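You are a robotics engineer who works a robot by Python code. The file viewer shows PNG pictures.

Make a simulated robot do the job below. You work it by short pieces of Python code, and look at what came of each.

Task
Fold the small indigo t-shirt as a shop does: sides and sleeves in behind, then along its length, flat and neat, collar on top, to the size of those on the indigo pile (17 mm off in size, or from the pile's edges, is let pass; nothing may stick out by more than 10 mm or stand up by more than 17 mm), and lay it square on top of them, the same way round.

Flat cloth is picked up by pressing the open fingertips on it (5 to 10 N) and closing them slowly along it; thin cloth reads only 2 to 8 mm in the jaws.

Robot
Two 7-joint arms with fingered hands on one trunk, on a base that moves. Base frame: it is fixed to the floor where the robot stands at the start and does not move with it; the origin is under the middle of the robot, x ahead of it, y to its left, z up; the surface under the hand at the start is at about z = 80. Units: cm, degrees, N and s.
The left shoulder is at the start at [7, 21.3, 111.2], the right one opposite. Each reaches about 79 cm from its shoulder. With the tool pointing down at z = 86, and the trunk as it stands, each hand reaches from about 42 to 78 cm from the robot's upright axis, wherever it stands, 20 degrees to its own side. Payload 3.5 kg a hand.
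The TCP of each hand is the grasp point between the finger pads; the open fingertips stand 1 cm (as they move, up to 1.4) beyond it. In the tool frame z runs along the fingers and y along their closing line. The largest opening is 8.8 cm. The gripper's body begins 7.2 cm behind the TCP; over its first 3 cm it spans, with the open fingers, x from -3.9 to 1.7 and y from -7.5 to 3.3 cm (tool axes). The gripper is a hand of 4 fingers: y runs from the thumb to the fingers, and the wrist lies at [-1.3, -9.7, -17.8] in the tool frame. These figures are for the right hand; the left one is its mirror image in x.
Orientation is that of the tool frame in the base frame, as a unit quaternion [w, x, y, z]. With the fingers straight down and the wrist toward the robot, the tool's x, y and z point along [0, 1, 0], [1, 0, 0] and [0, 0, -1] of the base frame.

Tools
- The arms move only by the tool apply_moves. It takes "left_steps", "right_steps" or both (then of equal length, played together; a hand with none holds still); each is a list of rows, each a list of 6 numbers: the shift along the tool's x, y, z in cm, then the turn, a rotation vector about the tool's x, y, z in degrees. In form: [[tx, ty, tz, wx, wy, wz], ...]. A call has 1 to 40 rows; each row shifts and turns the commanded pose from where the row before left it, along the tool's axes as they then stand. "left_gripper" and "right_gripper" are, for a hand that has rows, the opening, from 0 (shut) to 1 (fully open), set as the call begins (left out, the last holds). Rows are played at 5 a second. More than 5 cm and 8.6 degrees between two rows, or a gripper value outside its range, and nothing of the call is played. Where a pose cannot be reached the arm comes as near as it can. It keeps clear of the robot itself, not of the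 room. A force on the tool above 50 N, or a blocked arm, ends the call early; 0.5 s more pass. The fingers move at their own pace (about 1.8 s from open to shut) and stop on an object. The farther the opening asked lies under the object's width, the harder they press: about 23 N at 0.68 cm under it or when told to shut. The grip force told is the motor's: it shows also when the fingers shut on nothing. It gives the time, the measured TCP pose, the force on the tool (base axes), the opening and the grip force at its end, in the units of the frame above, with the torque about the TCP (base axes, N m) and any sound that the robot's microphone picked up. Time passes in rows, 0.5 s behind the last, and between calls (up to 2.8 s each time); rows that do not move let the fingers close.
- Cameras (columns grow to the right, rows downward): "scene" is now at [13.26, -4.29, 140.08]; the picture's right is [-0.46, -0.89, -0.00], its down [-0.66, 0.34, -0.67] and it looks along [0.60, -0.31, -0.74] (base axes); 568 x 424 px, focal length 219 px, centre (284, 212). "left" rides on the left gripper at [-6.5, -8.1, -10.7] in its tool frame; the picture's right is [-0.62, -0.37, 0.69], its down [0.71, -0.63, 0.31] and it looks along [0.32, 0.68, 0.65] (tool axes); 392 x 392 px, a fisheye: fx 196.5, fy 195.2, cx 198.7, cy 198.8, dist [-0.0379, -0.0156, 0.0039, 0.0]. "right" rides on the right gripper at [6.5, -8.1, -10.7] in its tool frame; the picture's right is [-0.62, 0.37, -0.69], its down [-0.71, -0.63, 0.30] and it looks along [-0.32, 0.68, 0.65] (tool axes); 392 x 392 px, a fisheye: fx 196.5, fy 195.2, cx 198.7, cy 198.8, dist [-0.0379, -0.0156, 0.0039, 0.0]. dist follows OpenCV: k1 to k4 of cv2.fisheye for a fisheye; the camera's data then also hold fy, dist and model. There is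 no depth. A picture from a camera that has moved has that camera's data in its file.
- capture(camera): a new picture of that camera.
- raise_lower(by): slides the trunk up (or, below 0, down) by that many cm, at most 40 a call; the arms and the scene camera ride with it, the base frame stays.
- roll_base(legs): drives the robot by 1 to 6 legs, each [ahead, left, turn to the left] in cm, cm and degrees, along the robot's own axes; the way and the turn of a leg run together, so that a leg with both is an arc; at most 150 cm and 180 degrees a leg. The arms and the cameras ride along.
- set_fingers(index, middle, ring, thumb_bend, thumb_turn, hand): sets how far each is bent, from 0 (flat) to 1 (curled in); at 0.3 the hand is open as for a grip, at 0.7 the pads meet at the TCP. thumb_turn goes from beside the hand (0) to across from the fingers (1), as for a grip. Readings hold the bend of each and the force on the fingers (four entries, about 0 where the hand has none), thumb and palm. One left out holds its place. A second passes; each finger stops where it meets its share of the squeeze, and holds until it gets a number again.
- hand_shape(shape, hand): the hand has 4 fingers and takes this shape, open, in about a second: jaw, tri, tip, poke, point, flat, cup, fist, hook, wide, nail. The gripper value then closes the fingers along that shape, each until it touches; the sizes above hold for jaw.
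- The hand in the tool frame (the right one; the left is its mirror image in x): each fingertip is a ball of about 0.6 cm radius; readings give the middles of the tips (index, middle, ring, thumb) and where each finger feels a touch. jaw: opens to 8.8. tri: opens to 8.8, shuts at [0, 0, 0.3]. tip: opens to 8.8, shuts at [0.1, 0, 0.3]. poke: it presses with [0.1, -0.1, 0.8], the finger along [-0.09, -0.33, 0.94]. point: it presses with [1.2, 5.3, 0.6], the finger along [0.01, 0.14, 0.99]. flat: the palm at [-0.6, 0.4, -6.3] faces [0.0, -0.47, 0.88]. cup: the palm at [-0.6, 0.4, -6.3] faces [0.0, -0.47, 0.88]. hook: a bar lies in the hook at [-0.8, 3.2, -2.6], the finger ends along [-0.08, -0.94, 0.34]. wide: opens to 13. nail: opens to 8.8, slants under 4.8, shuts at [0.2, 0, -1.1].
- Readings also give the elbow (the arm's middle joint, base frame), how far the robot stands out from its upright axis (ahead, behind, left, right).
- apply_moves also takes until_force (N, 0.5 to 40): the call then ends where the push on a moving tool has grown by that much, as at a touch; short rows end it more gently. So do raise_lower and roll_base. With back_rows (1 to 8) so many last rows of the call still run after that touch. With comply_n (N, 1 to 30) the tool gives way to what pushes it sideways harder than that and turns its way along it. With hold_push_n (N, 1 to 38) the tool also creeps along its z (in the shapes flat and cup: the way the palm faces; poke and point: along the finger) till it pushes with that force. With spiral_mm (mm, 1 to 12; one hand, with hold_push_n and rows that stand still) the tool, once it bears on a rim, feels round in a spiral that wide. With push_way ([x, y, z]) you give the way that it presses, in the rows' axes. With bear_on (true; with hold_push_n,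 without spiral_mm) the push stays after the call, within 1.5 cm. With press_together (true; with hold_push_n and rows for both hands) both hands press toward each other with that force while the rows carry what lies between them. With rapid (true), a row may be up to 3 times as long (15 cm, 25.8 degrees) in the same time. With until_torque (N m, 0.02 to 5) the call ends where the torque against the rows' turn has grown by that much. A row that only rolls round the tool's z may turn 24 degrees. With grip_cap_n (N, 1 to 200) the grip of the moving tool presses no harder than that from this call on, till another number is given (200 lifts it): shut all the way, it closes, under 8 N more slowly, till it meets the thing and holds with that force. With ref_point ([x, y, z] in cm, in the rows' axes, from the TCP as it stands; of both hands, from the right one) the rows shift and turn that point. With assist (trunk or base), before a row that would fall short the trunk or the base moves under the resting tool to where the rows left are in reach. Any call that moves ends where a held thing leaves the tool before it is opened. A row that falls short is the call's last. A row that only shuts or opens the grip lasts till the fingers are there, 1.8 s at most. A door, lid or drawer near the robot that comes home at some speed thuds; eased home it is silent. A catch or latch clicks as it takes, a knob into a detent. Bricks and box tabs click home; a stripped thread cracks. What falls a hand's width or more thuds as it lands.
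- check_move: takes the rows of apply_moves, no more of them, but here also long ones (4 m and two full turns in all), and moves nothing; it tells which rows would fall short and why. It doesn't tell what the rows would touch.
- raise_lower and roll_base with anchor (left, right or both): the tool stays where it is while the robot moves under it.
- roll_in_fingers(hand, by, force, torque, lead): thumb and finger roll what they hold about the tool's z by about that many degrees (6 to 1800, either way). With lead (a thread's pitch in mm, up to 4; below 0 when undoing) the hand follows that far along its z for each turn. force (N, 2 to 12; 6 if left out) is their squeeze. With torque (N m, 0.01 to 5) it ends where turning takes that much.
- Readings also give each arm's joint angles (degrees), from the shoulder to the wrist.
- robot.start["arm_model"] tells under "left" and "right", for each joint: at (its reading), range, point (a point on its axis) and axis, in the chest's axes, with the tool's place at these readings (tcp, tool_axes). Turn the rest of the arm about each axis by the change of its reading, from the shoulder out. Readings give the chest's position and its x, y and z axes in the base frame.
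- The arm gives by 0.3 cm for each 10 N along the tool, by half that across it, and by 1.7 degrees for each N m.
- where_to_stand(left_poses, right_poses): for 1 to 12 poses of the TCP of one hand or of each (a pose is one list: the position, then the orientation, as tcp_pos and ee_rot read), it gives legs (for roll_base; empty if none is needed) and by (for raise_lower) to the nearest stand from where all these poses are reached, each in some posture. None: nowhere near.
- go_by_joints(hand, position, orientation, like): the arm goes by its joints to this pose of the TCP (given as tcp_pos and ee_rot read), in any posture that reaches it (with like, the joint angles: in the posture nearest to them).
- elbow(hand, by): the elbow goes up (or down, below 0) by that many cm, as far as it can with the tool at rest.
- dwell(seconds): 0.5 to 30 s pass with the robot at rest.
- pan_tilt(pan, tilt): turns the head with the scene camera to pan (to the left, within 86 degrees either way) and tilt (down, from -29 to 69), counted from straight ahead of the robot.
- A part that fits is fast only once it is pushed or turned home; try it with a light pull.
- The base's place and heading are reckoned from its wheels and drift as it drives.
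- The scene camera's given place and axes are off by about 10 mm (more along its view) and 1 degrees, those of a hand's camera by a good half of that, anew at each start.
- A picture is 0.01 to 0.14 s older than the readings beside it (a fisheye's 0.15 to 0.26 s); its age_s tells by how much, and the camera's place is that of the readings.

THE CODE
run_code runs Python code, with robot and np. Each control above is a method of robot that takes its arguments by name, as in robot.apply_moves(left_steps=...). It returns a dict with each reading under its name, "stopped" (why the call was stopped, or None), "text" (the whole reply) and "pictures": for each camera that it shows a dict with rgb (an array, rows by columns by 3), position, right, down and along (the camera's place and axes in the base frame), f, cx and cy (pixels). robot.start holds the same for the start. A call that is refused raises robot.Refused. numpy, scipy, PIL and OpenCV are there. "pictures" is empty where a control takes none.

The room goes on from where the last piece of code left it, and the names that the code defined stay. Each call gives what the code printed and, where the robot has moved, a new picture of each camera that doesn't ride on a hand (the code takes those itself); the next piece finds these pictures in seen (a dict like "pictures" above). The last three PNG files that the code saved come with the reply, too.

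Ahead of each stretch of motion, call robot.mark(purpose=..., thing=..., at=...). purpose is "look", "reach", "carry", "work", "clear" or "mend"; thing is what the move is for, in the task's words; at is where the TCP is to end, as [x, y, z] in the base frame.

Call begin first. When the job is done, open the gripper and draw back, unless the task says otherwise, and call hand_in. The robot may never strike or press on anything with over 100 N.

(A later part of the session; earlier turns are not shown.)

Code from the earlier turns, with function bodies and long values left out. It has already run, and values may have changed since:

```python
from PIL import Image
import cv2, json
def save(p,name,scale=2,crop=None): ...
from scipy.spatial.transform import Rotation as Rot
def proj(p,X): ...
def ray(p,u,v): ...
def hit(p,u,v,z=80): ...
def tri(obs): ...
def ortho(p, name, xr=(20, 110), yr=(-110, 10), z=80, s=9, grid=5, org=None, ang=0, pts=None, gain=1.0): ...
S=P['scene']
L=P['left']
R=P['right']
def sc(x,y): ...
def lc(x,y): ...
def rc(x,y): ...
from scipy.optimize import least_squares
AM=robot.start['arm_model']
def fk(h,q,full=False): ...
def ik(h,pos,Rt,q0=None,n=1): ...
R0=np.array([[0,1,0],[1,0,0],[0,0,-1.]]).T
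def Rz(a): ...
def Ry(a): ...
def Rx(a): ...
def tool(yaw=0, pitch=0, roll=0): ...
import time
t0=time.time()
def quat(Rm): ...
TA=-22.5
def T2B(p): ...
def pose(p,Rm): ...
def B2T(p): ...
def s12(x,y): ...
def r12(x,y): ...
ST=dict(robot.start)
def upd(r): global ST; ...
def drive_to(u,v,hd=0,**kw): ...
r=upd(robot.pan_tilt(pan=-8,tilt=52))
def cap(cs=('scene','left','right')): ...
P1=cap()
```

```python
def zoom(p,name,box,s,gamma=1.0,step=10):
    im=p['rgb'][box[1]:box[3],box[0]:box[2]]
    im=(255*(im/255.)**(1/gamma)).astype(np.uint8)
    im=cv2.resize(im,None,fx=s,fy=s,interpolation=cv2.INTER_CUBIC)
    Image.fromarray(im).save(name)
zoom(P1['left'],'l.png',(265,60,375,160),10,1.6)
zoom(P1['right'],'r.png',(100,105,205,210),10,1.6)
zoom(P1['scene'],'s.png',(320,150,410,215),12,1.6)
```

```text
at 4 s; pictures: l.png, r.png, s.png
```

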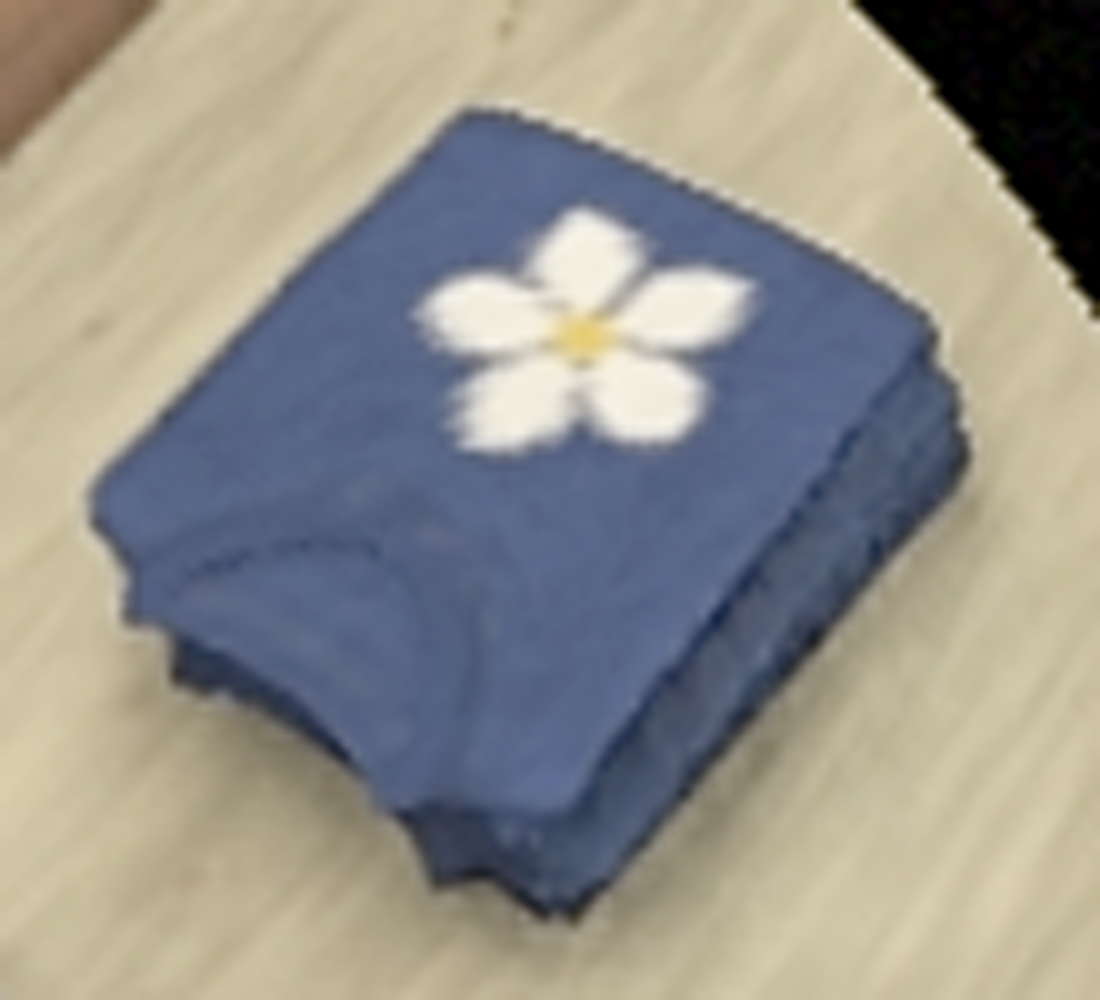

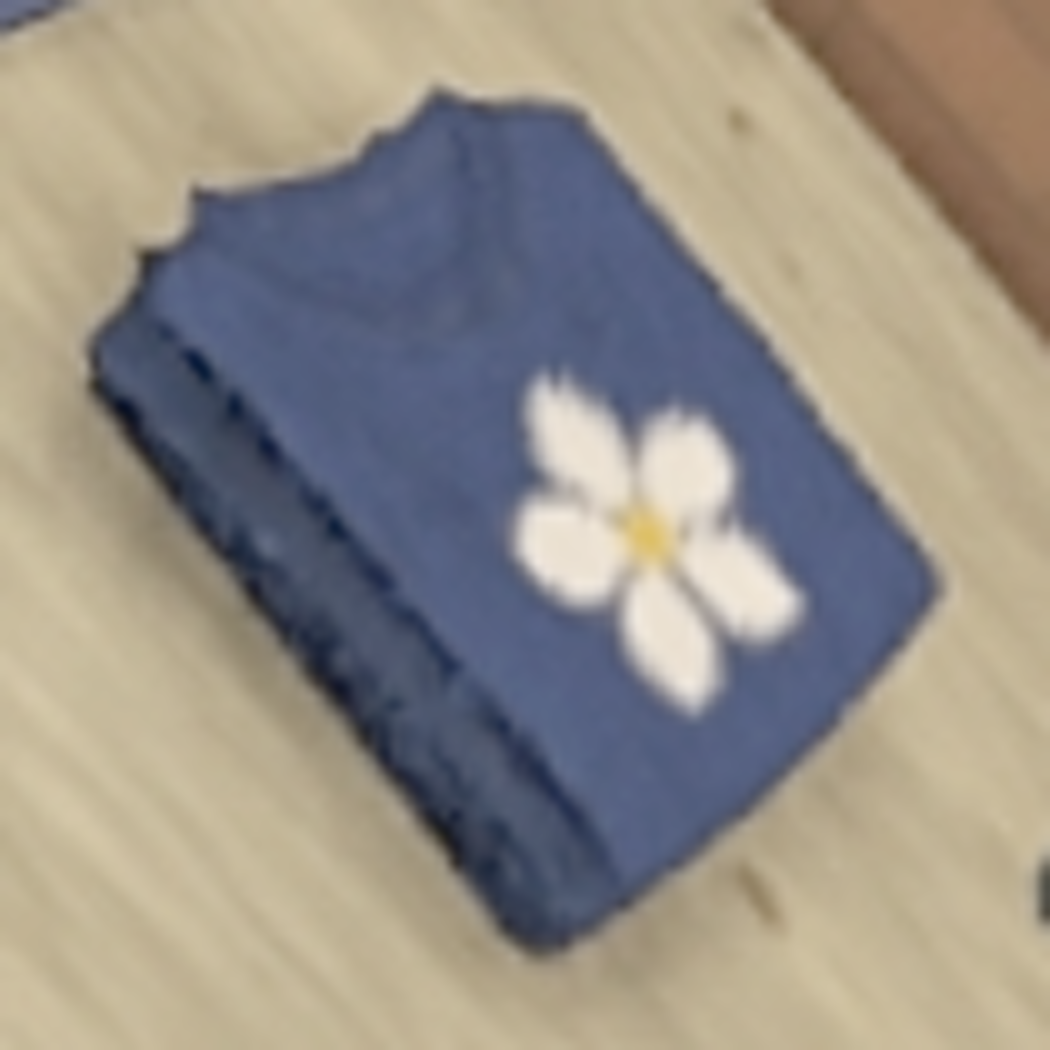

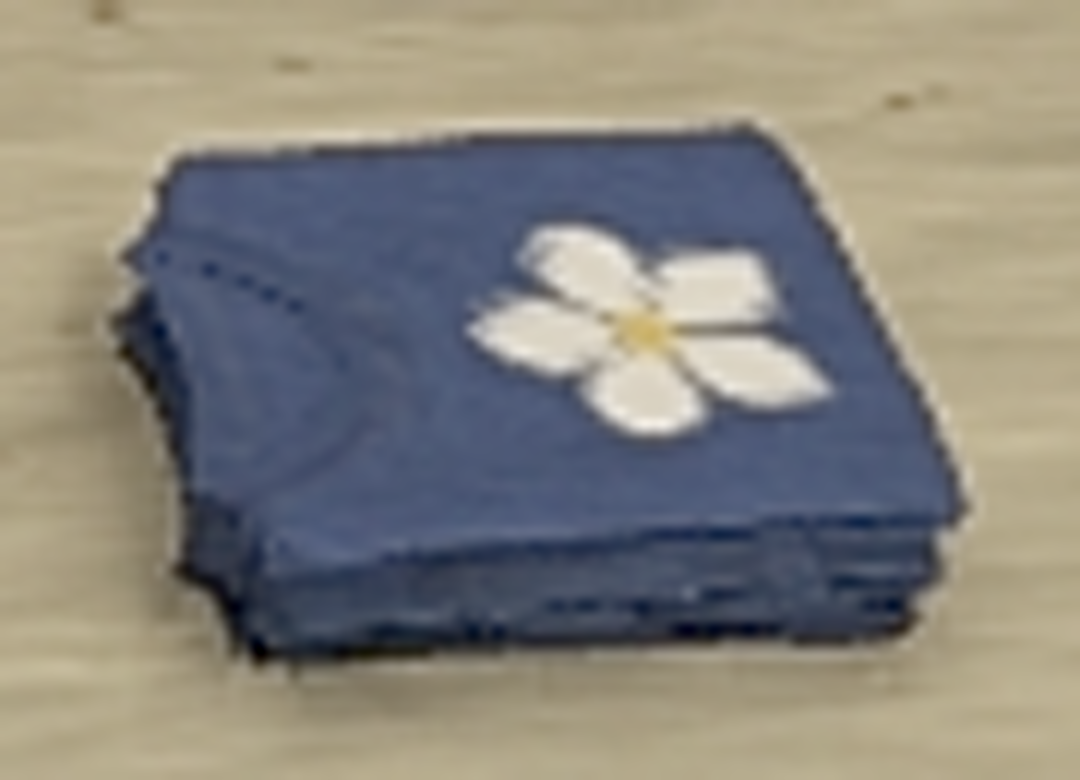

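```python
zoom(P1['scene'],'s.png',(165,150,345,300),7,1.3)
zoom(P1['left'],'l.png',(160,135,345,355),5,1.3)
zoom(P1['right'],'r.png',(15,30,140,150),8,1.3)
```

```text
at 4 s; pictures: s.png, l.png, r.png
```

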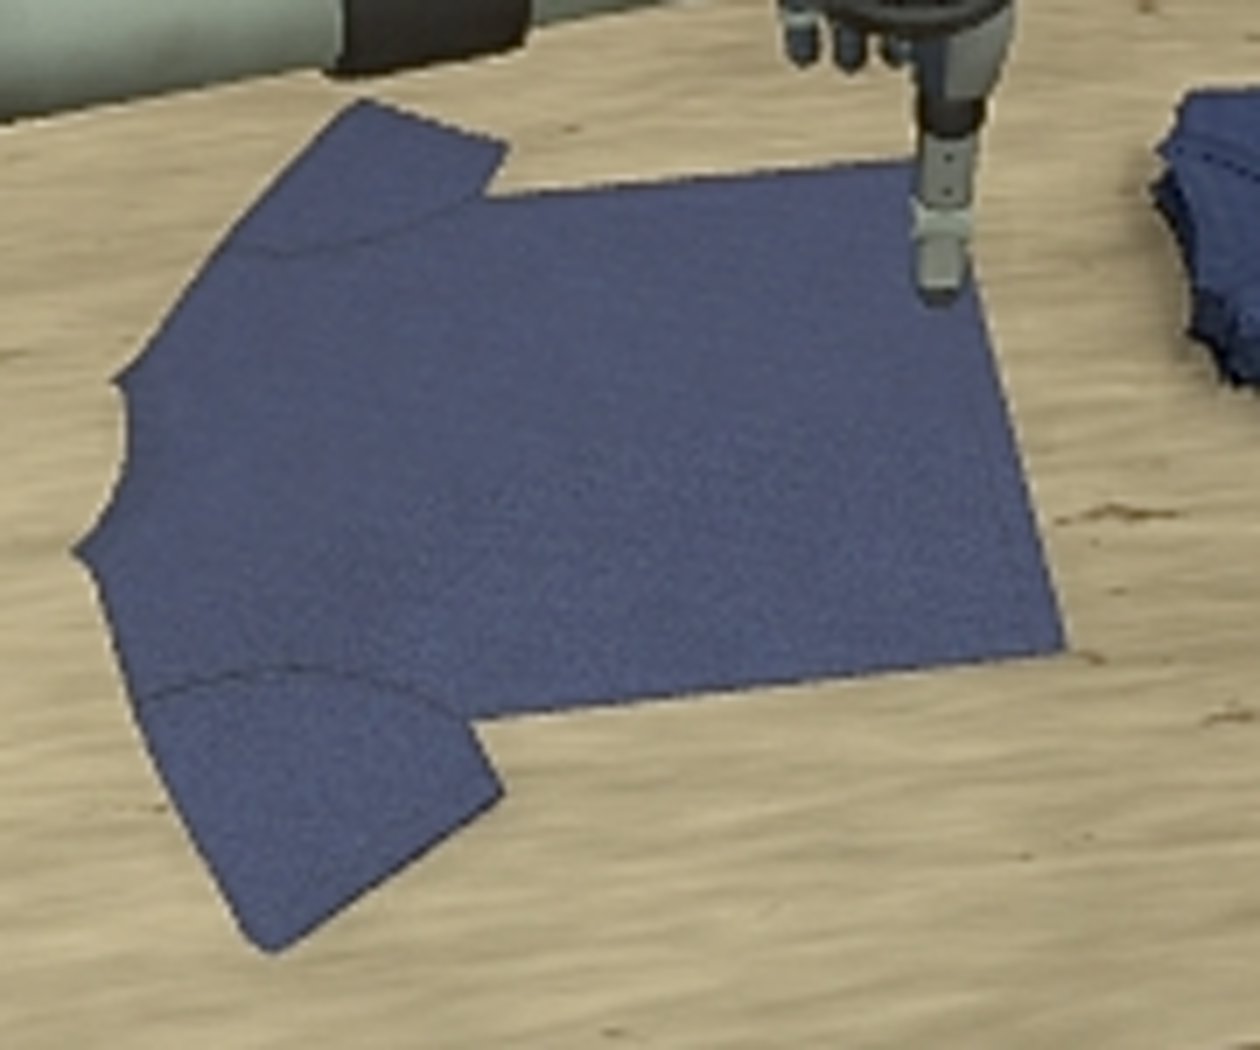

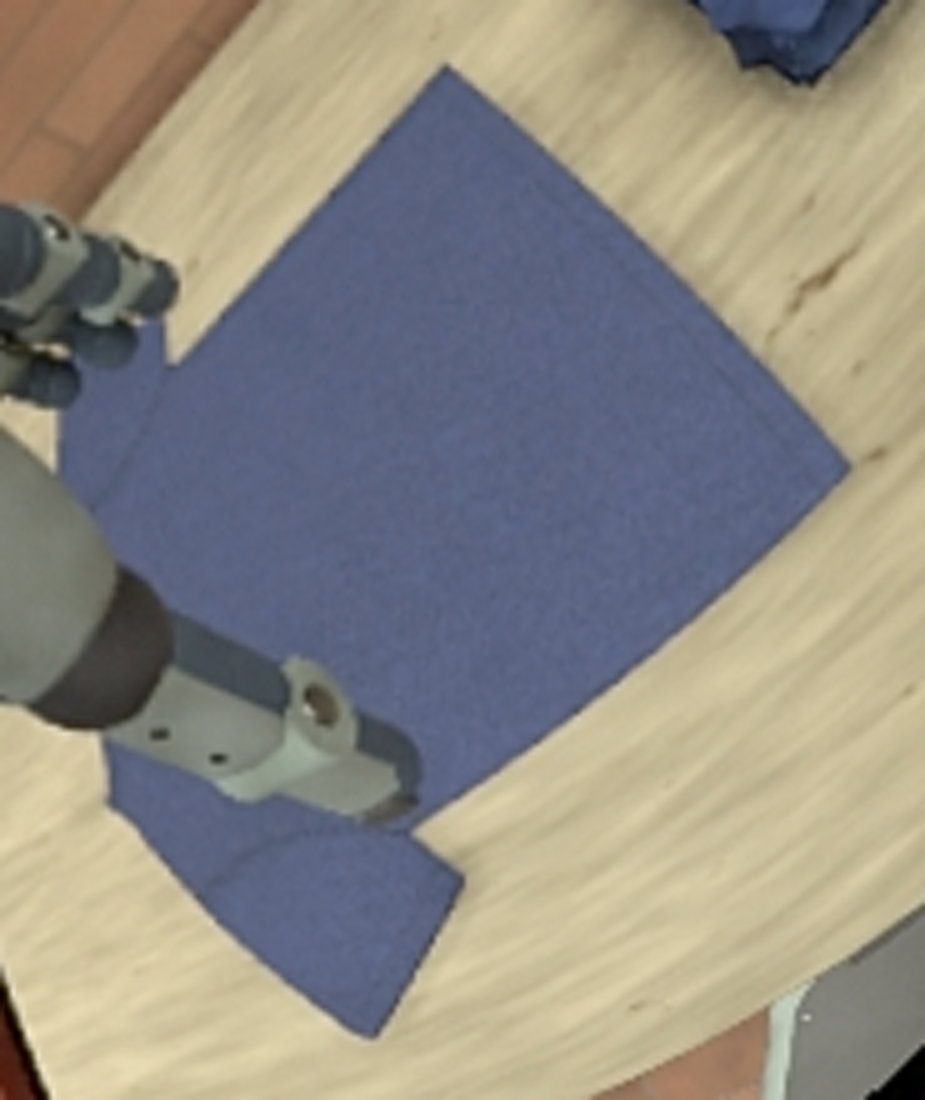

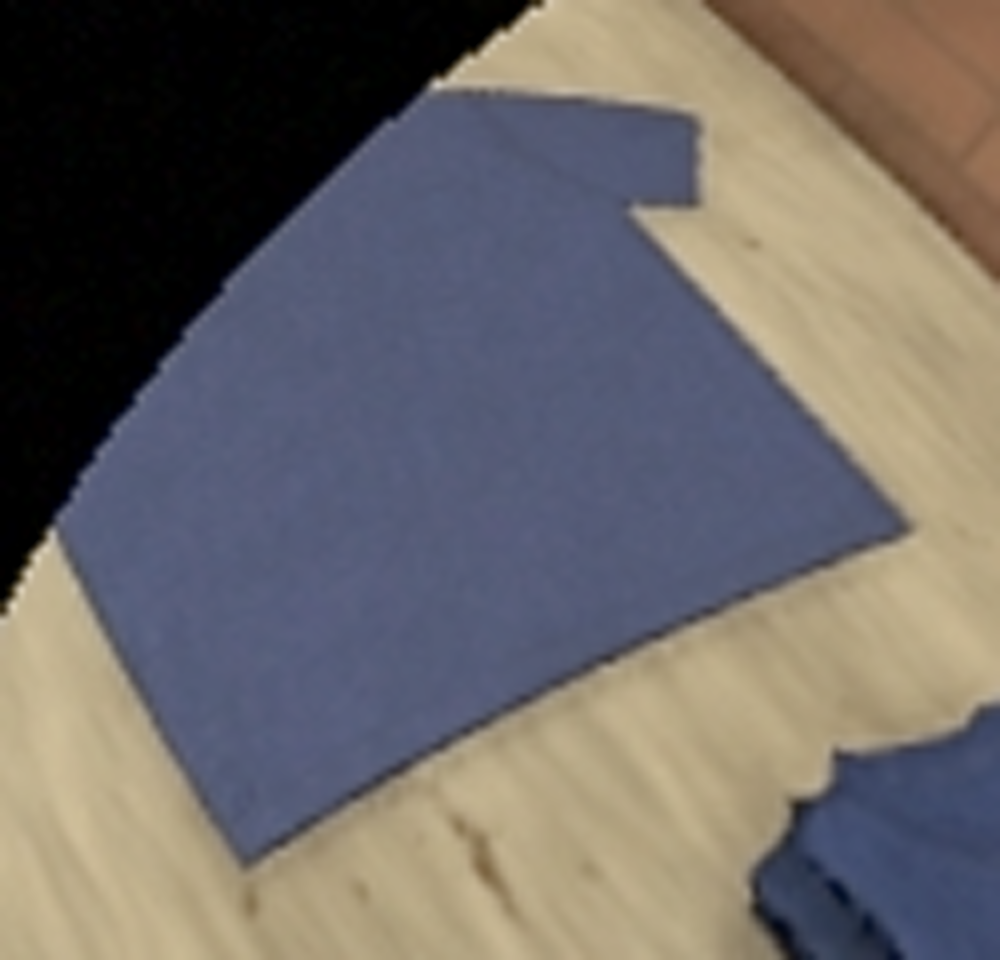

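```python
def Z(p,cam,stand,box,s):
    return lambda x,y:(cam,stand,p,box[0]+x/s-.5,box[1]+y/s-.5)
s0=Z(S,'scene',0,(210,120),4); l0=Z(L,'left',0,(0,0),2.5); r0=Z(R,'right',0,(0,0),2.5)
s0p=Z(S,'scene',0,(385,140),12); r0p=Z(R,'right',0,(210,260),12)
s1=Z(P1['scene'],'scene',1,(165,150),7); l1=Z(P1['left'],'left',1,(160,135),5); r1=Z(P1['right'],'right',1,(15,30),8)
s1p=Z(P1['scene'],'scene',1,(320,150),12); l1p=Z(P1['left'],'left',1,(265,60),10); r1p=Z(P1['right'],'right',1,(100,105),10)
l1f=Z(P1['left'],'left',1,(0,0),2.5); r1f=Z(P1['right'],'right',1,(0,0),2.5); s1f=Z(P1['scene'],'scene',1,(0,0),1)
F={'nsl_top':('c',[s0(397,475),l0(919,430),r0(211,447),s1(270,957),l1(373,1041)]),
'nsl_bot':('c',[s0(489,416),l0(954,340),r0(298,522),s1(506,794),l1(466,881)]),
'npit':('c',[s0(466,386),l0(925,319),r0(321,497),s1(470,721),l1(411,834)]),
'nneck':('c',[s0(256,313),l0(737,320),r0(343,326),s1(71,551),l1(108,804)]),
'fneck':('c',[s0(253,244),l0(702,265),r0(407,324),s1(110,379)]),
'fsl_top':('c',[s0(336,131),l0(700,164),r0(527,377),s1(362,96),r1(699,119)]),
'fsl_bot':('c',[s0(416,153),l0(764,151),r0(532,431),s1(511,145),r1(698,207)]),
'fpit':('c',[s0(409,177),l0(769,167),r0(514,432),s1(484,198),l1(170,369),r1(629,207)]),
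'nhem':('c',[s0(744,371),s1(1067,650),l1(852,467),r1(246,871)]),
'fhem':('c',[s0(629,165),l1(447,63),r1(914,528)]),
'knot1':('t',[s1(1090,657),l1(877,455),r1(251,905)]),
'knot2':('t',[s1(1120,513),l1(820,279),r1(484,862),s0(752,316)]),
'knot3':('t',[s1(572,128),l1(194,264),r1(752,243)]),
'knot4':('t',[s1p(292,65),l1p(95,325),r1p(793,270)]),
'knot5':('t',[s1p(103,12),r1p(739,122)]),
'tabNL':('t',[s0(41,585),l0(674,638),r0(101,241),s1f(82,332),l1f(453,946)]),
'tabNR':('t',[s1f(530,272),r1f(431,866)]),
'flower':('f',[s0p(626,298),r0p(560,565),s1p(646,332),l1p(583,338),r1p(648,538)]),
'p_nneck':('f',[s1p(195,492),l1p(392,808),r1p(196,188),s0p(255,400)]),
'p_fneck':('f',[s1p(122,262),l1p(127,617),r1p(438,88)]),
'p_fsh':('f',[s1p(178,158),l1p(88,497),r1p(580,108),s0p(190,158)]),
'p_nsh':('f',[s1p(270,572),l1p(565,808),r1p(158,305)]),
'p_ffold':('f',[s1p(762,125),l1p(468,108),r1p(940,580),r0p(728,525)]),
'p_nfold':('f',[s1p(965,515),l1p(930,325),r1p(620,890),s0p(940,430),r0p(500,880)]),
}
CAL={c:np.zeros(6) for c in ['scene','left','right']}
def corr(p,cam,cal=None,drift=None):
    cal=CAL[cam] if cal is None else cal
    M=np.stack([p['right'],p['down'],p['along']],1)
    U,_,Vt=np.linalg.svd(M); M=U@Vt
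    q=dict(p); pos=p['position']+M@cal[:3]; M=M@Rot.from_rotvec(np.radians(cal[3:])).as_matrix()
    if drift is not None:
        D=Rot.from_rotvec(np.radians(drift[3:])).as_matrix(); pos=D@pos+drift[:3]; M=D@M
    q['position']=pos;q['right'],q['down'],q['along']=M.T
    return q
names=list(F)
X0=np.array([tri([o[2:] for o in F[k][1]])[0] for k in names])
def unpack(x):
    cal={'scene':x[0:6],'left':x[6:12],'right':x[12:18]}; dr=np.r_[x[18:20],0,0,0,x[20]]; zt=x[21]; X=x[22:].reshape(-1,3); return cal,dr,zt,X
def res(x):
    cal,dr,zt,X=unpack(x); out=[]; cache={}
    for k,Xk in zip(names,X):
        w=1/0.35 if not k.startswith('p_') else 1/1.0
        if k.startswith('tab'): w=1/0.8
        for cam,st,p,u,v in F[k][1]:
            if id(p) not in cache: cache[id(p)]=corr(p,cam,cal[cam],dr if st==0 else None)
            out+=list((proj(cache[id(p)],Xk)-[u,v])*w)
        if F[k][0]=='c': out.append((Xk[2]-zt-0.25)/0.05)
        if F[k][0]=='t': out.append((Xk[2]-zt)/0.05)
    out+=list(x[0:3]/[.6,.6,1.])+list(x[3:6]/.7)+list(x[6:9]/.35)+list(x[9:12]/.4)+list(x[12:15]/.35)+list(x[15:18]/.4)+list(x[18:21]/.6)+[(zt-80)/1.]
    return np.array(out)
sol=least_squares(res,np.r_[np.zeros(21),79.8,X0.ravel()],loss='soft_l1')
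cal,dr,zt,X=unpack(sol.x); CAL=cal
print({k:v.round(2) for k,v in cal.items()},dr.round(2),zt,np.sqrt(np.mean(sol.fun**2)))
PT={k:B2T(x) for k,x in zip(names,X)}
for k in names: print(k,PT[k].round(2))
ortho(corr(P1['left'],'left'),'l.png',xr=(70,102),yr=(-84,-48),z=PT['flower'][2],ang=TA,s=25,grid=2,gain=1.6);
ortho(corr(P1['scene'],'scene'),'s.png',xr=(70,102),yr=(-84,-48),z=PT['flower'][2],ang=TA,s=25,grid=2,gain=1.6);
ortho(corr(P1['right'],'right'),'r.png',xr=(70,102),yr=(-84,-48),z=PT['flower'][2],ang=TA,s=25,grid=2,gain=1.6);
```

```text
{'scene': array([-0.12, -0.19,  0.02,  0.27, -0.31,  0.27]), 'left': array([ 0.06,  0.03, -0.01,  0.02, -0.33, -0.04]), 'right': array([ 0.01,  0.11, -0.17,  0.37, -0.04,  0.08])} [ 0.45  0.07  0.    0.    0.   -0.56] 79.41307249840983 0.7697451877981104
nsl_top [ 56.82 -10.43  79.67]
nsl_bot [ 62.31 -19.73  79.69]
npit [ 65.9  -18.35  79.69]
nneck [77.86  0.22 79.66]
fneck [88.49 -0.19 79.67]
fsl_top [109.23 -11.64  79.65]
fsl_bot [103.25 -20.63  79.68]
fpit [ 99.3  -19.13  79.64]
nhem [ 65.48 -44.62  79.65]
fhem [ 98.53 -45.31  79.67]
knot1 [ 65.09 -45.7   79.41]
knot2 [ 72.56 -49.26  79.4 ]
knot3 [104.61 -24.33  79.41]
knot4 [106.62 -66.71  79.41]
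knot5 [110.47 -60.83  79.41]
tabNL [49.72 18.38 79.41]
tabNR [  47.08 -102.02   79.41]
flower [ 85.75 -69.76  84.83]
p_nneck [ 81.92 -54.63  84.55]
p_fneck [ 92.06 -55.46  84.4 ]
p_fsh [ 95.89 -58.32  84.82]
p_nsh [ 78.39 -56.8   84.64]
p_ffold [ 94.   -76.92  85.11]
p_nfold [ 77.02 -75.41  85.06]
at 4 s; pictures: l.png, s.png, r.png
```

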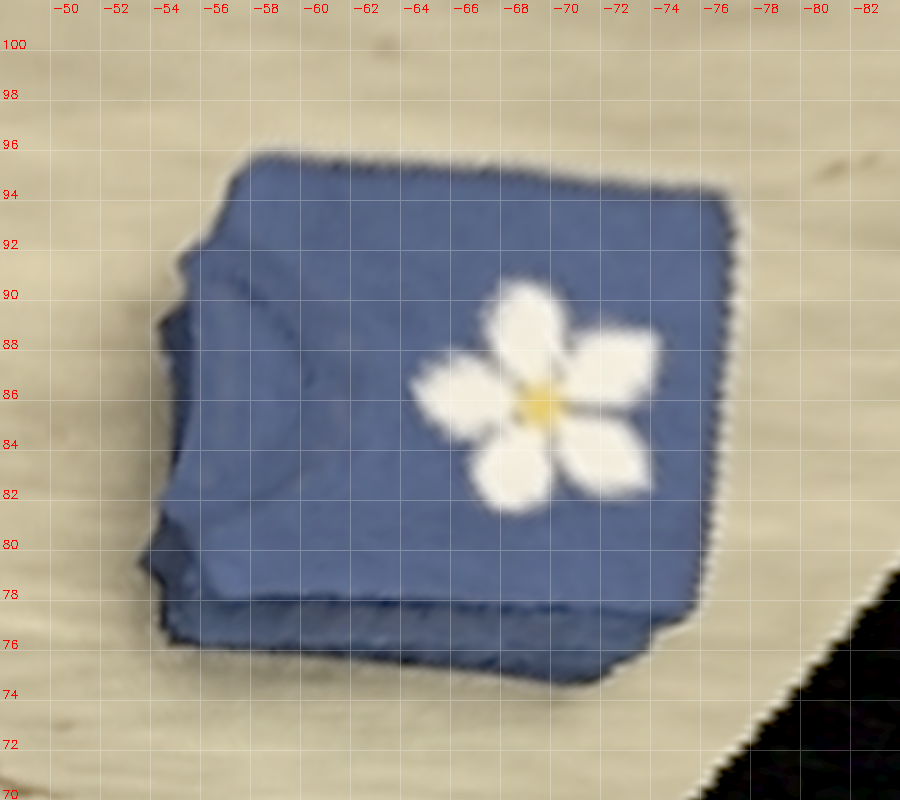

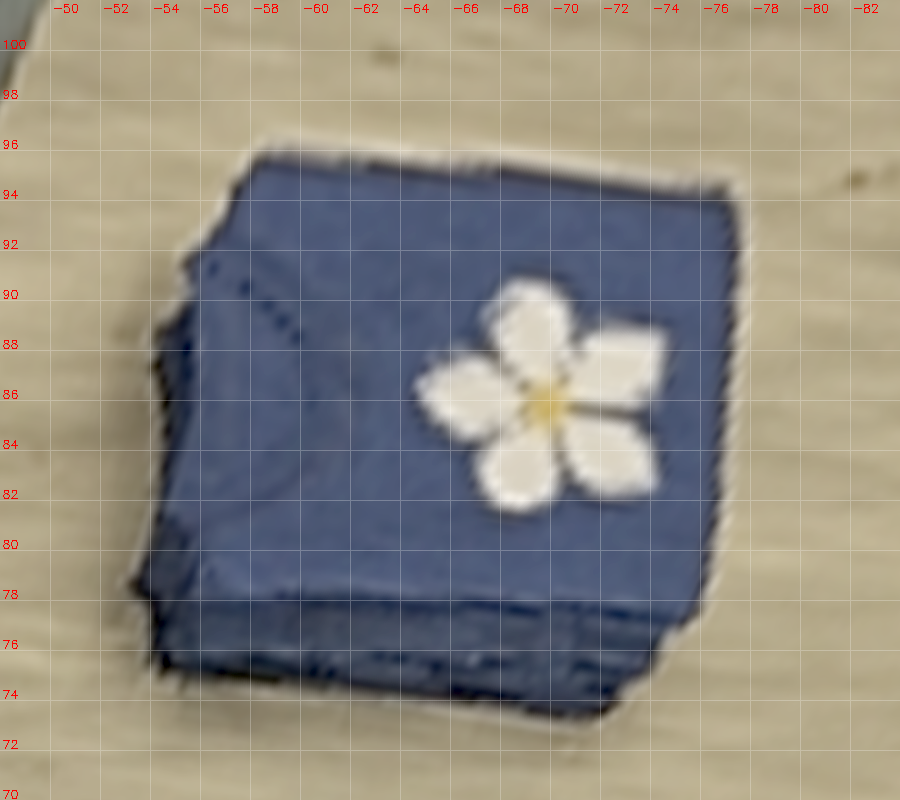

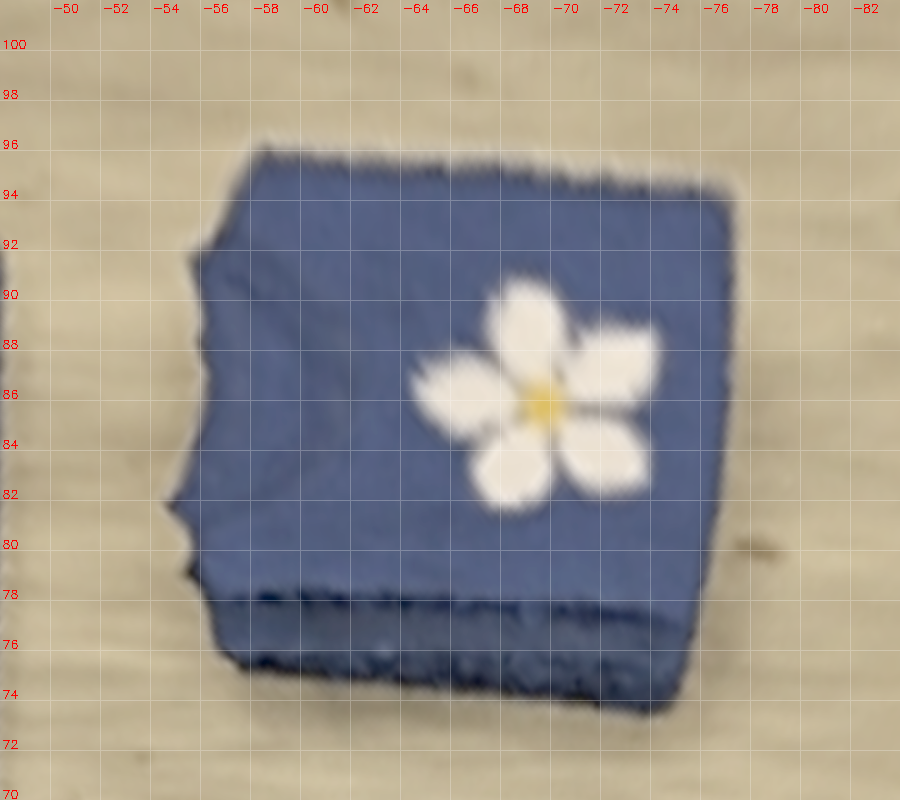

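```python
WA=-24.0; WO=T2B([83.17,0.0,0])
def W2B(p): return Rz(WA)@np.array(p,float)+WO
def B2W(p): return Rz(-WA)@(np.array(p,float)-WO)
PW={k:B2W(T2B(v)) for k,v in PT.items()}
for k in PW: print(k,PW[k].round(2))
def base():
    x,y,h=ST['robot x, y, heading']; return np.r_[B2W([x,y,0])[:2],h-WA]
print('base',base())
def cur(h):
    q=ST[h+'_ee_rot']; return B2W(ST[h+'_tcp_pos']),Rz(-WA)@Rot.from_quat([q[1],q[2],q[3],q[0]]).as_matrix()
def to_rows(start,poses):
    p,Rm=start; rows=[]
    for pn,Rn in poses:
        rows.append([float(x) for x in np.r_[Rm.T@(pn-p),np.degrees(Rot.from_matrix(Rm.T@Rn).as_rotvec())]]); p,Rm=pn,Rn
    return rows
from scipy.interpolate import CubicSpline,PchipInterpolator
from scipy.spatial.transform import Slerp
def ease(n,k=0.6):
    t=np.arange(1,n+1)/n; return (1-k)*t+k*(3*t*t-2*t**3)
def path(wps,n,k=0.6,ts=None):
    ps=np.array([w[0] for w in wps],float); Rs=Rot.from_matrix([w[1] for w in wps])
    if ts is None:
        d=np.linalg.norm(np.diff(ps,axis=0),axis=1)+0.2*np.degrees((Rs[:-1].inv()*Rs[1:]).magnitude())+1e-6
        ts=np.r_[0,np.cumsum(d)]/d.sum()
    f=PchipInterpolator(ts,ps); sl=Slerp(ts,Rs); t=np.clip(ease(n,k),0,ts[-1])
    return [(f(x),sl(x).as_matrix()) for x in t]
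def ypr(Rm):
    e=Rot.from_matrix(Rm@R0.T).as_euler('ZYX',degrees=True); return np.round([e[0],-e[1],e[2]],1)
def show(r=None,hs=('left','right')):
    if r is not None: print('stopped:',r.get('stopped'),'t',r.get('time_s'))
    for h in hs:
        p,Rm=cur(h); print(h,p.round(2),ypr(Rm),'F',ST[h+'_ft_force'],'open',ST[h+'_opening'],'grip',ST[h+'_finger_force'],'ff',ST[h+'_finger forces'],'\n   q',ST[h+'_joint angles'],'tips',ST[h+'_fingertips'])
def mv(Lp=None,Rp=None,lg=None,rg=None,check=False,start=None,**kw):
    a={}
    st=start or {}
    if Lp is not None: a['left_steps']=to_rows(st.get('left',cur('left')),Lp)
    if Rp is not None: a['right_steps']=to_rows(st.get('right',cur('right')),Rp)
    if check: return robot.check_move(**a)
    if lg is not None: a['left_gripper']=lg
    if rg is not None: a['right_gripper']=rg
    return upd(robot.apply_moves(**a,**kw))
def mark(purpose,thing,p): robot.mark(purpose=purpose,thing=thing,at=[float(x) for x in W2B(p)])
def wp(a,b,z,yaw=0,pitch=0,roll=0): return (np.array([a,b,z],float),tool(yaw,pitch,roll))
def top(p,cam,name,ar=(-30,30),br=(-50,6),z=79.7,s=16,grid=2,gain=1.6,pts=None):
    return ortho(corr(p,cam),name,xr=ar,yr=br,z=z,s=s,grid=grid,org=WO[:2],ang=WA,gain=gain,pts=pts)
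show()
Lp=path([cur('left'),wp(-22.5,-16,90),wp(-23.0,-12.8,83)],14)
Rp=path([cur('right'),wp(-16,-46,90),wp(-14.6,-42.5,83)],14)
print(mv(Lp,Rp,check=True)['text'])
```

```text
nsl_top [-26.07 -11.12  79.67]
nsl_bot [-20.33 -20.27  79.69]
npit [-16.78 -18.79  79.69]
nneck [-5.31  0.08 79.66]
fneck [ 5.330e+00 -5.000e-02  7.967e+01]
fsl_top [ 26.36 -10.96  79.65]
fsl_bot [ 20.61 -20.1   79.68]
fpit [ 16.63 -18.7   79.64]
nhem [-16.51 -45.07  79.65]
fhem [ 16.54 -44.89  79.67]
knot1 [-16.88 -46.16  79.41]
knot2 [ -9.32 -49.52  79.4 ]
knot3 [ 22.07 -23.76  79.41]
knot4 [ 25.19 -66.07  79.41]
knot5 [ 28.88 -60.1   79.41]
tabNL [-33.92  17.49  79.41]
tabNR [ -33.41 -102.93   79.41]
flower [  4.4  -69.67  84.83]
p_nneck [  0.18 -54.64  84.55]
p_fneck [ 10.34 -55.21  84.4 ]
p_fsh [ 14.24 -57.97  84.82]
p_nsh [ -3.29 -56.91  84.64]
p_ffold [ 12.84 -76.61  85.11]
p_nfold [ -4.18 -75.55  85.06]
base [-64.04794569 -30.039956     1.2       ]
left [-17.01 -36.85 110.45] [ 1.  -0.1  0.2] F [0.1, -0.4, -1.0] open 8.75 grip 0.0 ff [0.0, 0.0, 0.0, 0.0, 0.0, 0.0] 
   q [150.1, -7.6, 66.7, 88.6, 64.0, -23.5, 6.9] tips [[-0.54, 4.93, 0.22], [0.88, 4.96, 0.19], [2.35, 4.96, 0.0], [0.1, -4.93, 0.04]]
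right [-25.58 -73.91 110.31] [ 1.  -0.   0.2] F [0.4, 0.3, -0.6] open 8.75 grip 0.1 ff [0.0, 0.1, 0.0, 0.1, 0.1, 0.0] 
   q [161.6, -1.0, -73.3, 112.7, -61.6, -25.9, -23.1] tips [[0.46, 4.89, 0.22], [-0.87, 5.08, 0.25], [-2.29, 5.01, 0.03], [0.05, -4.97, 0.09]]
every row is in reach
left fingertips at the last pose, as now bent (base frame): [[54.8, -36.5, 82.8], [55.4, -35.3, 82.7], [56.0, -34.0, 83.0], [45.9, -32.1, 82.9]]
right fingertips at the last pose, as now bent (base frame): [[50.8, -66.1, 82.9], [50.3, -67.4, 82.8], [49.7, -68.7, 83.1], [41.5, -62.5, 83.0]]
at 4 s; pictures: scene
```

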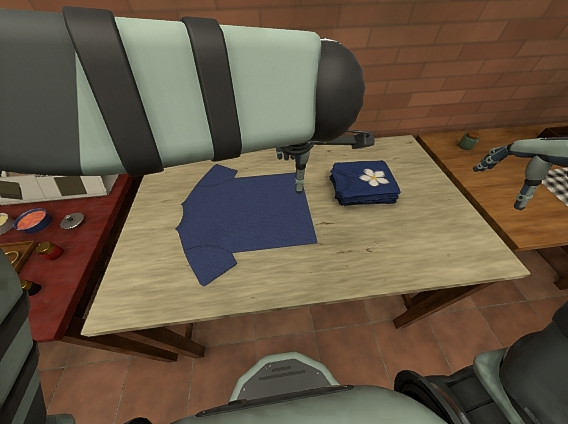

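```python
mark('reach','near sleeve and hem corner of the t-shirt',[-22.3,-12.9,80.6])
Lp=path([cur('left'),wp(-22,-16,90),wp(-22.3,-12.9,82.5)],14)
Rp=path([cur('right'),wp(-15,-46,90),wp(-13.8,-42.5,82.5)],14)
r=mv(Lp,Rp,lg=0.4,rg=0.4); show(r)
P2=cap()
save(P2['left'],'l.png',2.5);save(P2['right'],'r.png',2.5)
```

```text
stopped: None t 8.3
left [-22.29 -12.82  82.59] [-0.1 -0.2 -0. ] F [-1.1, 0.0, 0.3] open 3.56 grip 0.1 ff [0.0, 0.0, 0.0, 0.0, 0.0, 0.1] 
   q [120.7, 29.3, 39.0, 136.0, 49.2, 40.5, 2.8] tips [[-0.48, 2.26, 0.37], [0.94, 2.34, 0.3], [2.35, 2.37, -0.03], [-0.03, -2.34, 0.24]]
right [-13.81 -42.45  82.64] [-0.1 -0.1 -0.1] F [-0.4, -0.1, -0.6] open 3.55 grip 0.0 ff [0.1, 0.0, 0.0, 0.0, 0.1, 0.0] 
   q [132.1, -10.9, 9.4, 118.3, 9.8, 22.9, 16.2] tips [[0.54, 2.26, 0.26], [-0.9, 2.28, 0.27], [-2.4, 2.41, -0.05], [0.1, -2.41, 0.18]]
at 8 s; pictures: scene, l.png, r.png
```

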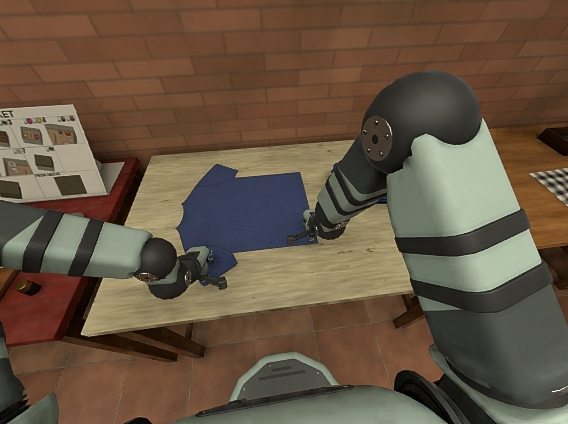

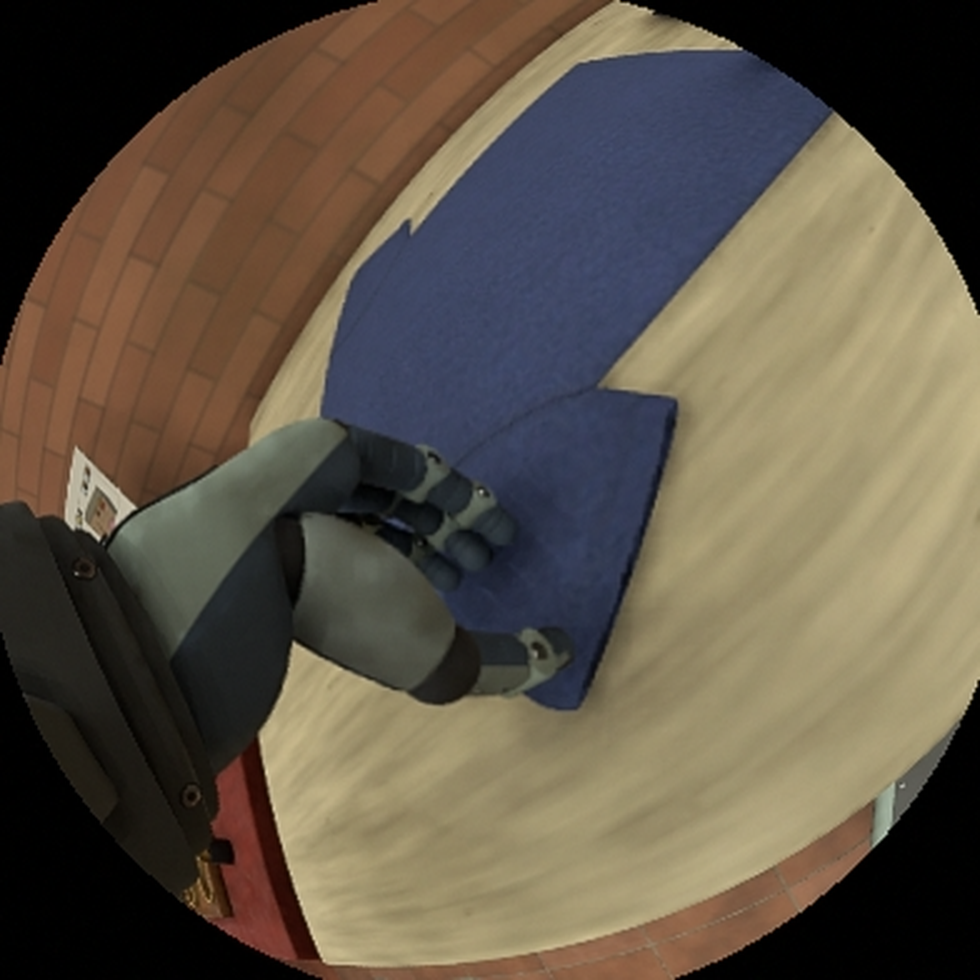

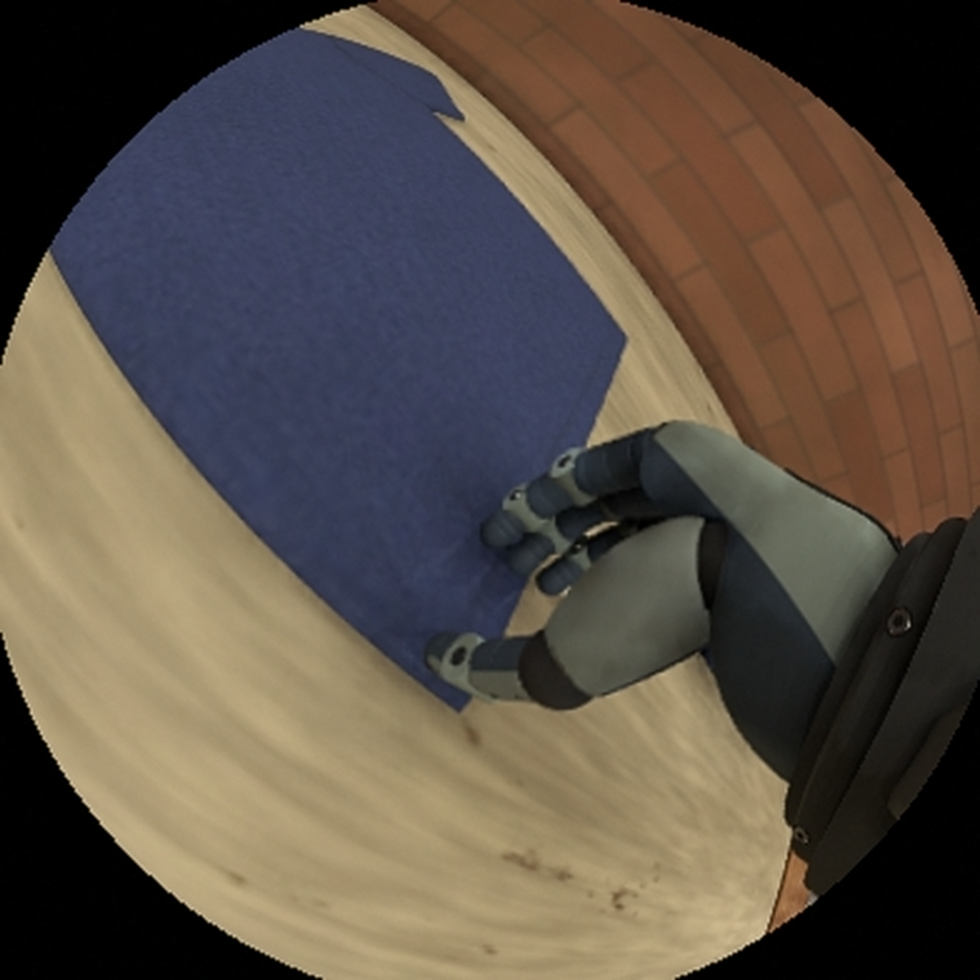

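```python
def tips(h):
    p,Rm=cur(h); return [p+Rm@np.array(t) for t in ST[h+'_fingertips']]
top(P2['left'],'left','l.png',ar=(-32,-10),br=(-26,-4),s=40,grid=2,pts=tips('left'));
top(P2['right'],'right','r.png',ar=(-24,-2),br=(-52,-30),s=40,grid=2,pts=tips('right'));
```

```text
at 8 s; pictures: l.png, r.png
```

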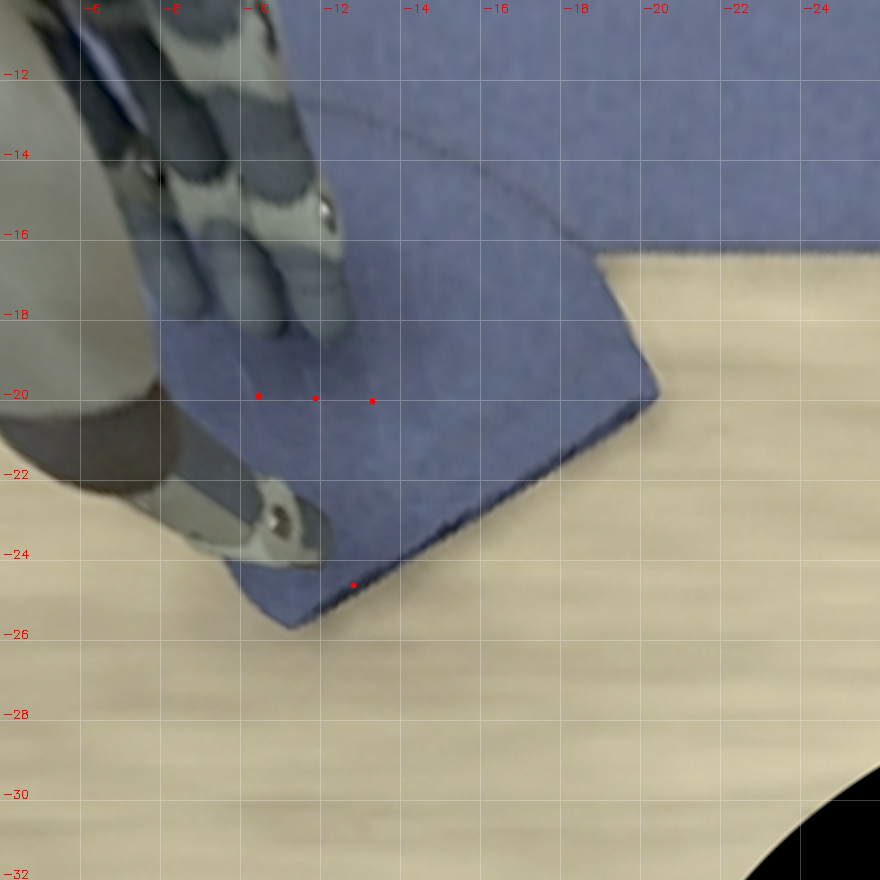

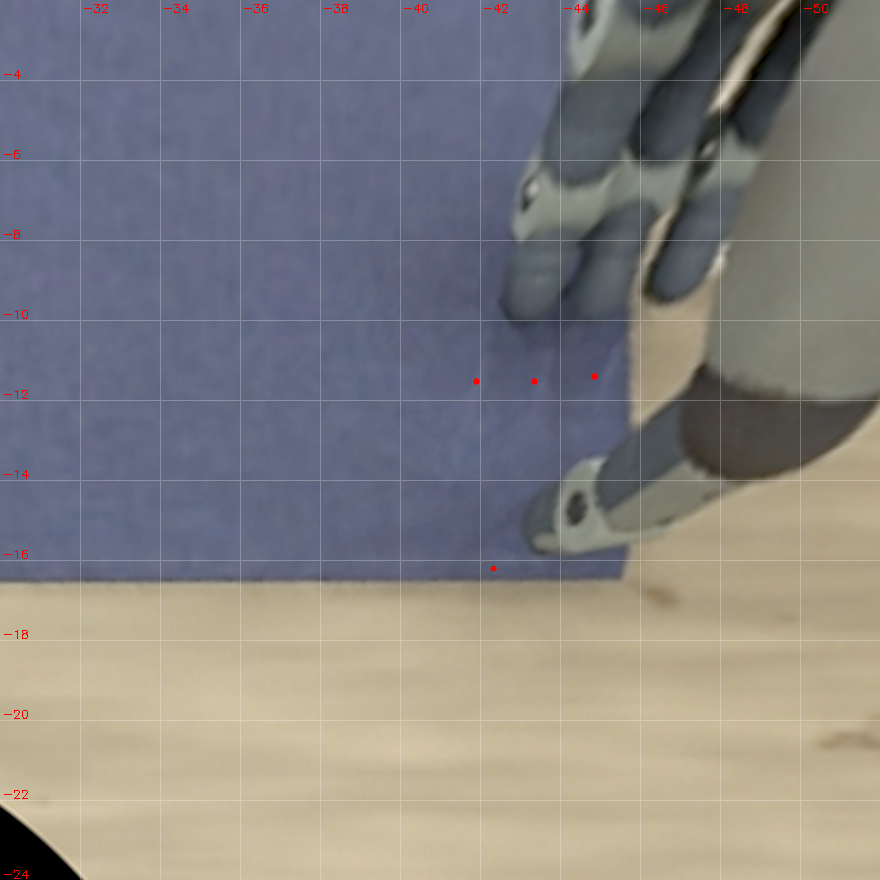

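```python
Lp=path([cur('left'),wp(-22.0,-12.6,81.4)],6,ts=[0,1]); Rp=path([cur('right'),wp(-13.65,-42.6,81.4)],6,ts=[0,1])
Lp=[wp(-22.1,-12.7,82.0),wp(-22.0,-12.6,81.5)]+[wp(-22.0,-12.6,81.5)]*6
Rp=[wp(-13.7,-42.55,82.0),wp(-13.65,-42.6,81.5)]+[wp(-13.65,-42.6,81.5)]*6
r=mv(Lp,Rp,hold_push_n=7); show(r); print(r['text'][-400:])
P3=cap()
zoom(P3['left'],'l.png',(140,150,300,310),6,1.5);zoom(P3['right'],'r.png',(110,150,270,310),6,1.5)
```

```text
stopped: None t 10.4
left [-22.25 -12.85  81.18] [-0.1 -0.2 -0.1] F [-1.0, -0.8, 8.2] open 3.39 grip 0.0 ff [0.0, 0.1, 0.0, 0.0, 0.0, 0.1] 
   q [117.9, 29.8, 38.1, 133.8, 46.5, 42.1, -0.6] tips [[-0.54, 2.48, 0.3], [1.06, 2.38, 0.28], [2.35, 2.37, -0.03], [-0.05, -2.4, 0.35]]
right [-13.69 -42.62  81.03] [0.1 0.4 0. ] F [-0.6, 1.6, 7.2] open 3.49 grip 0.0 ff [0.1, 0.1, 0.0, 0.0, 0.1, 0.0] 
   q [128.8, -10.9, 8.6, 116.6, 9.8, 24.8, 16.0] tips [[0.54, 2.26, 0.26], [-0.9, 2.28, 0.27], [-2.4, 2.41, -0.05], [0.1, -2.41, 0.18]]
eft joints allow a turn about the tool's z of: [0.0, 0.0]
right joints allow a turn about the tool's z of: [30.0, -220.0]
trunk travel left (down, up): [-67.5, 16.5]
robot x, y, heading: [6.11, -33.22, -22.8]
stands out: [55.2, 26.5, 41.8, 27.4]
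chest position: [6.4, -33.35, 111.08]
chest axes: [[0.9205, -0.3907, -0.0012], [0.3907, 0.9205, -0.0005], [0.0013, 0.0, 1.0]]
head pan, tilt: [-7.9, 52.0]
at 11 s; pictures: scene, l.png, r.png
```

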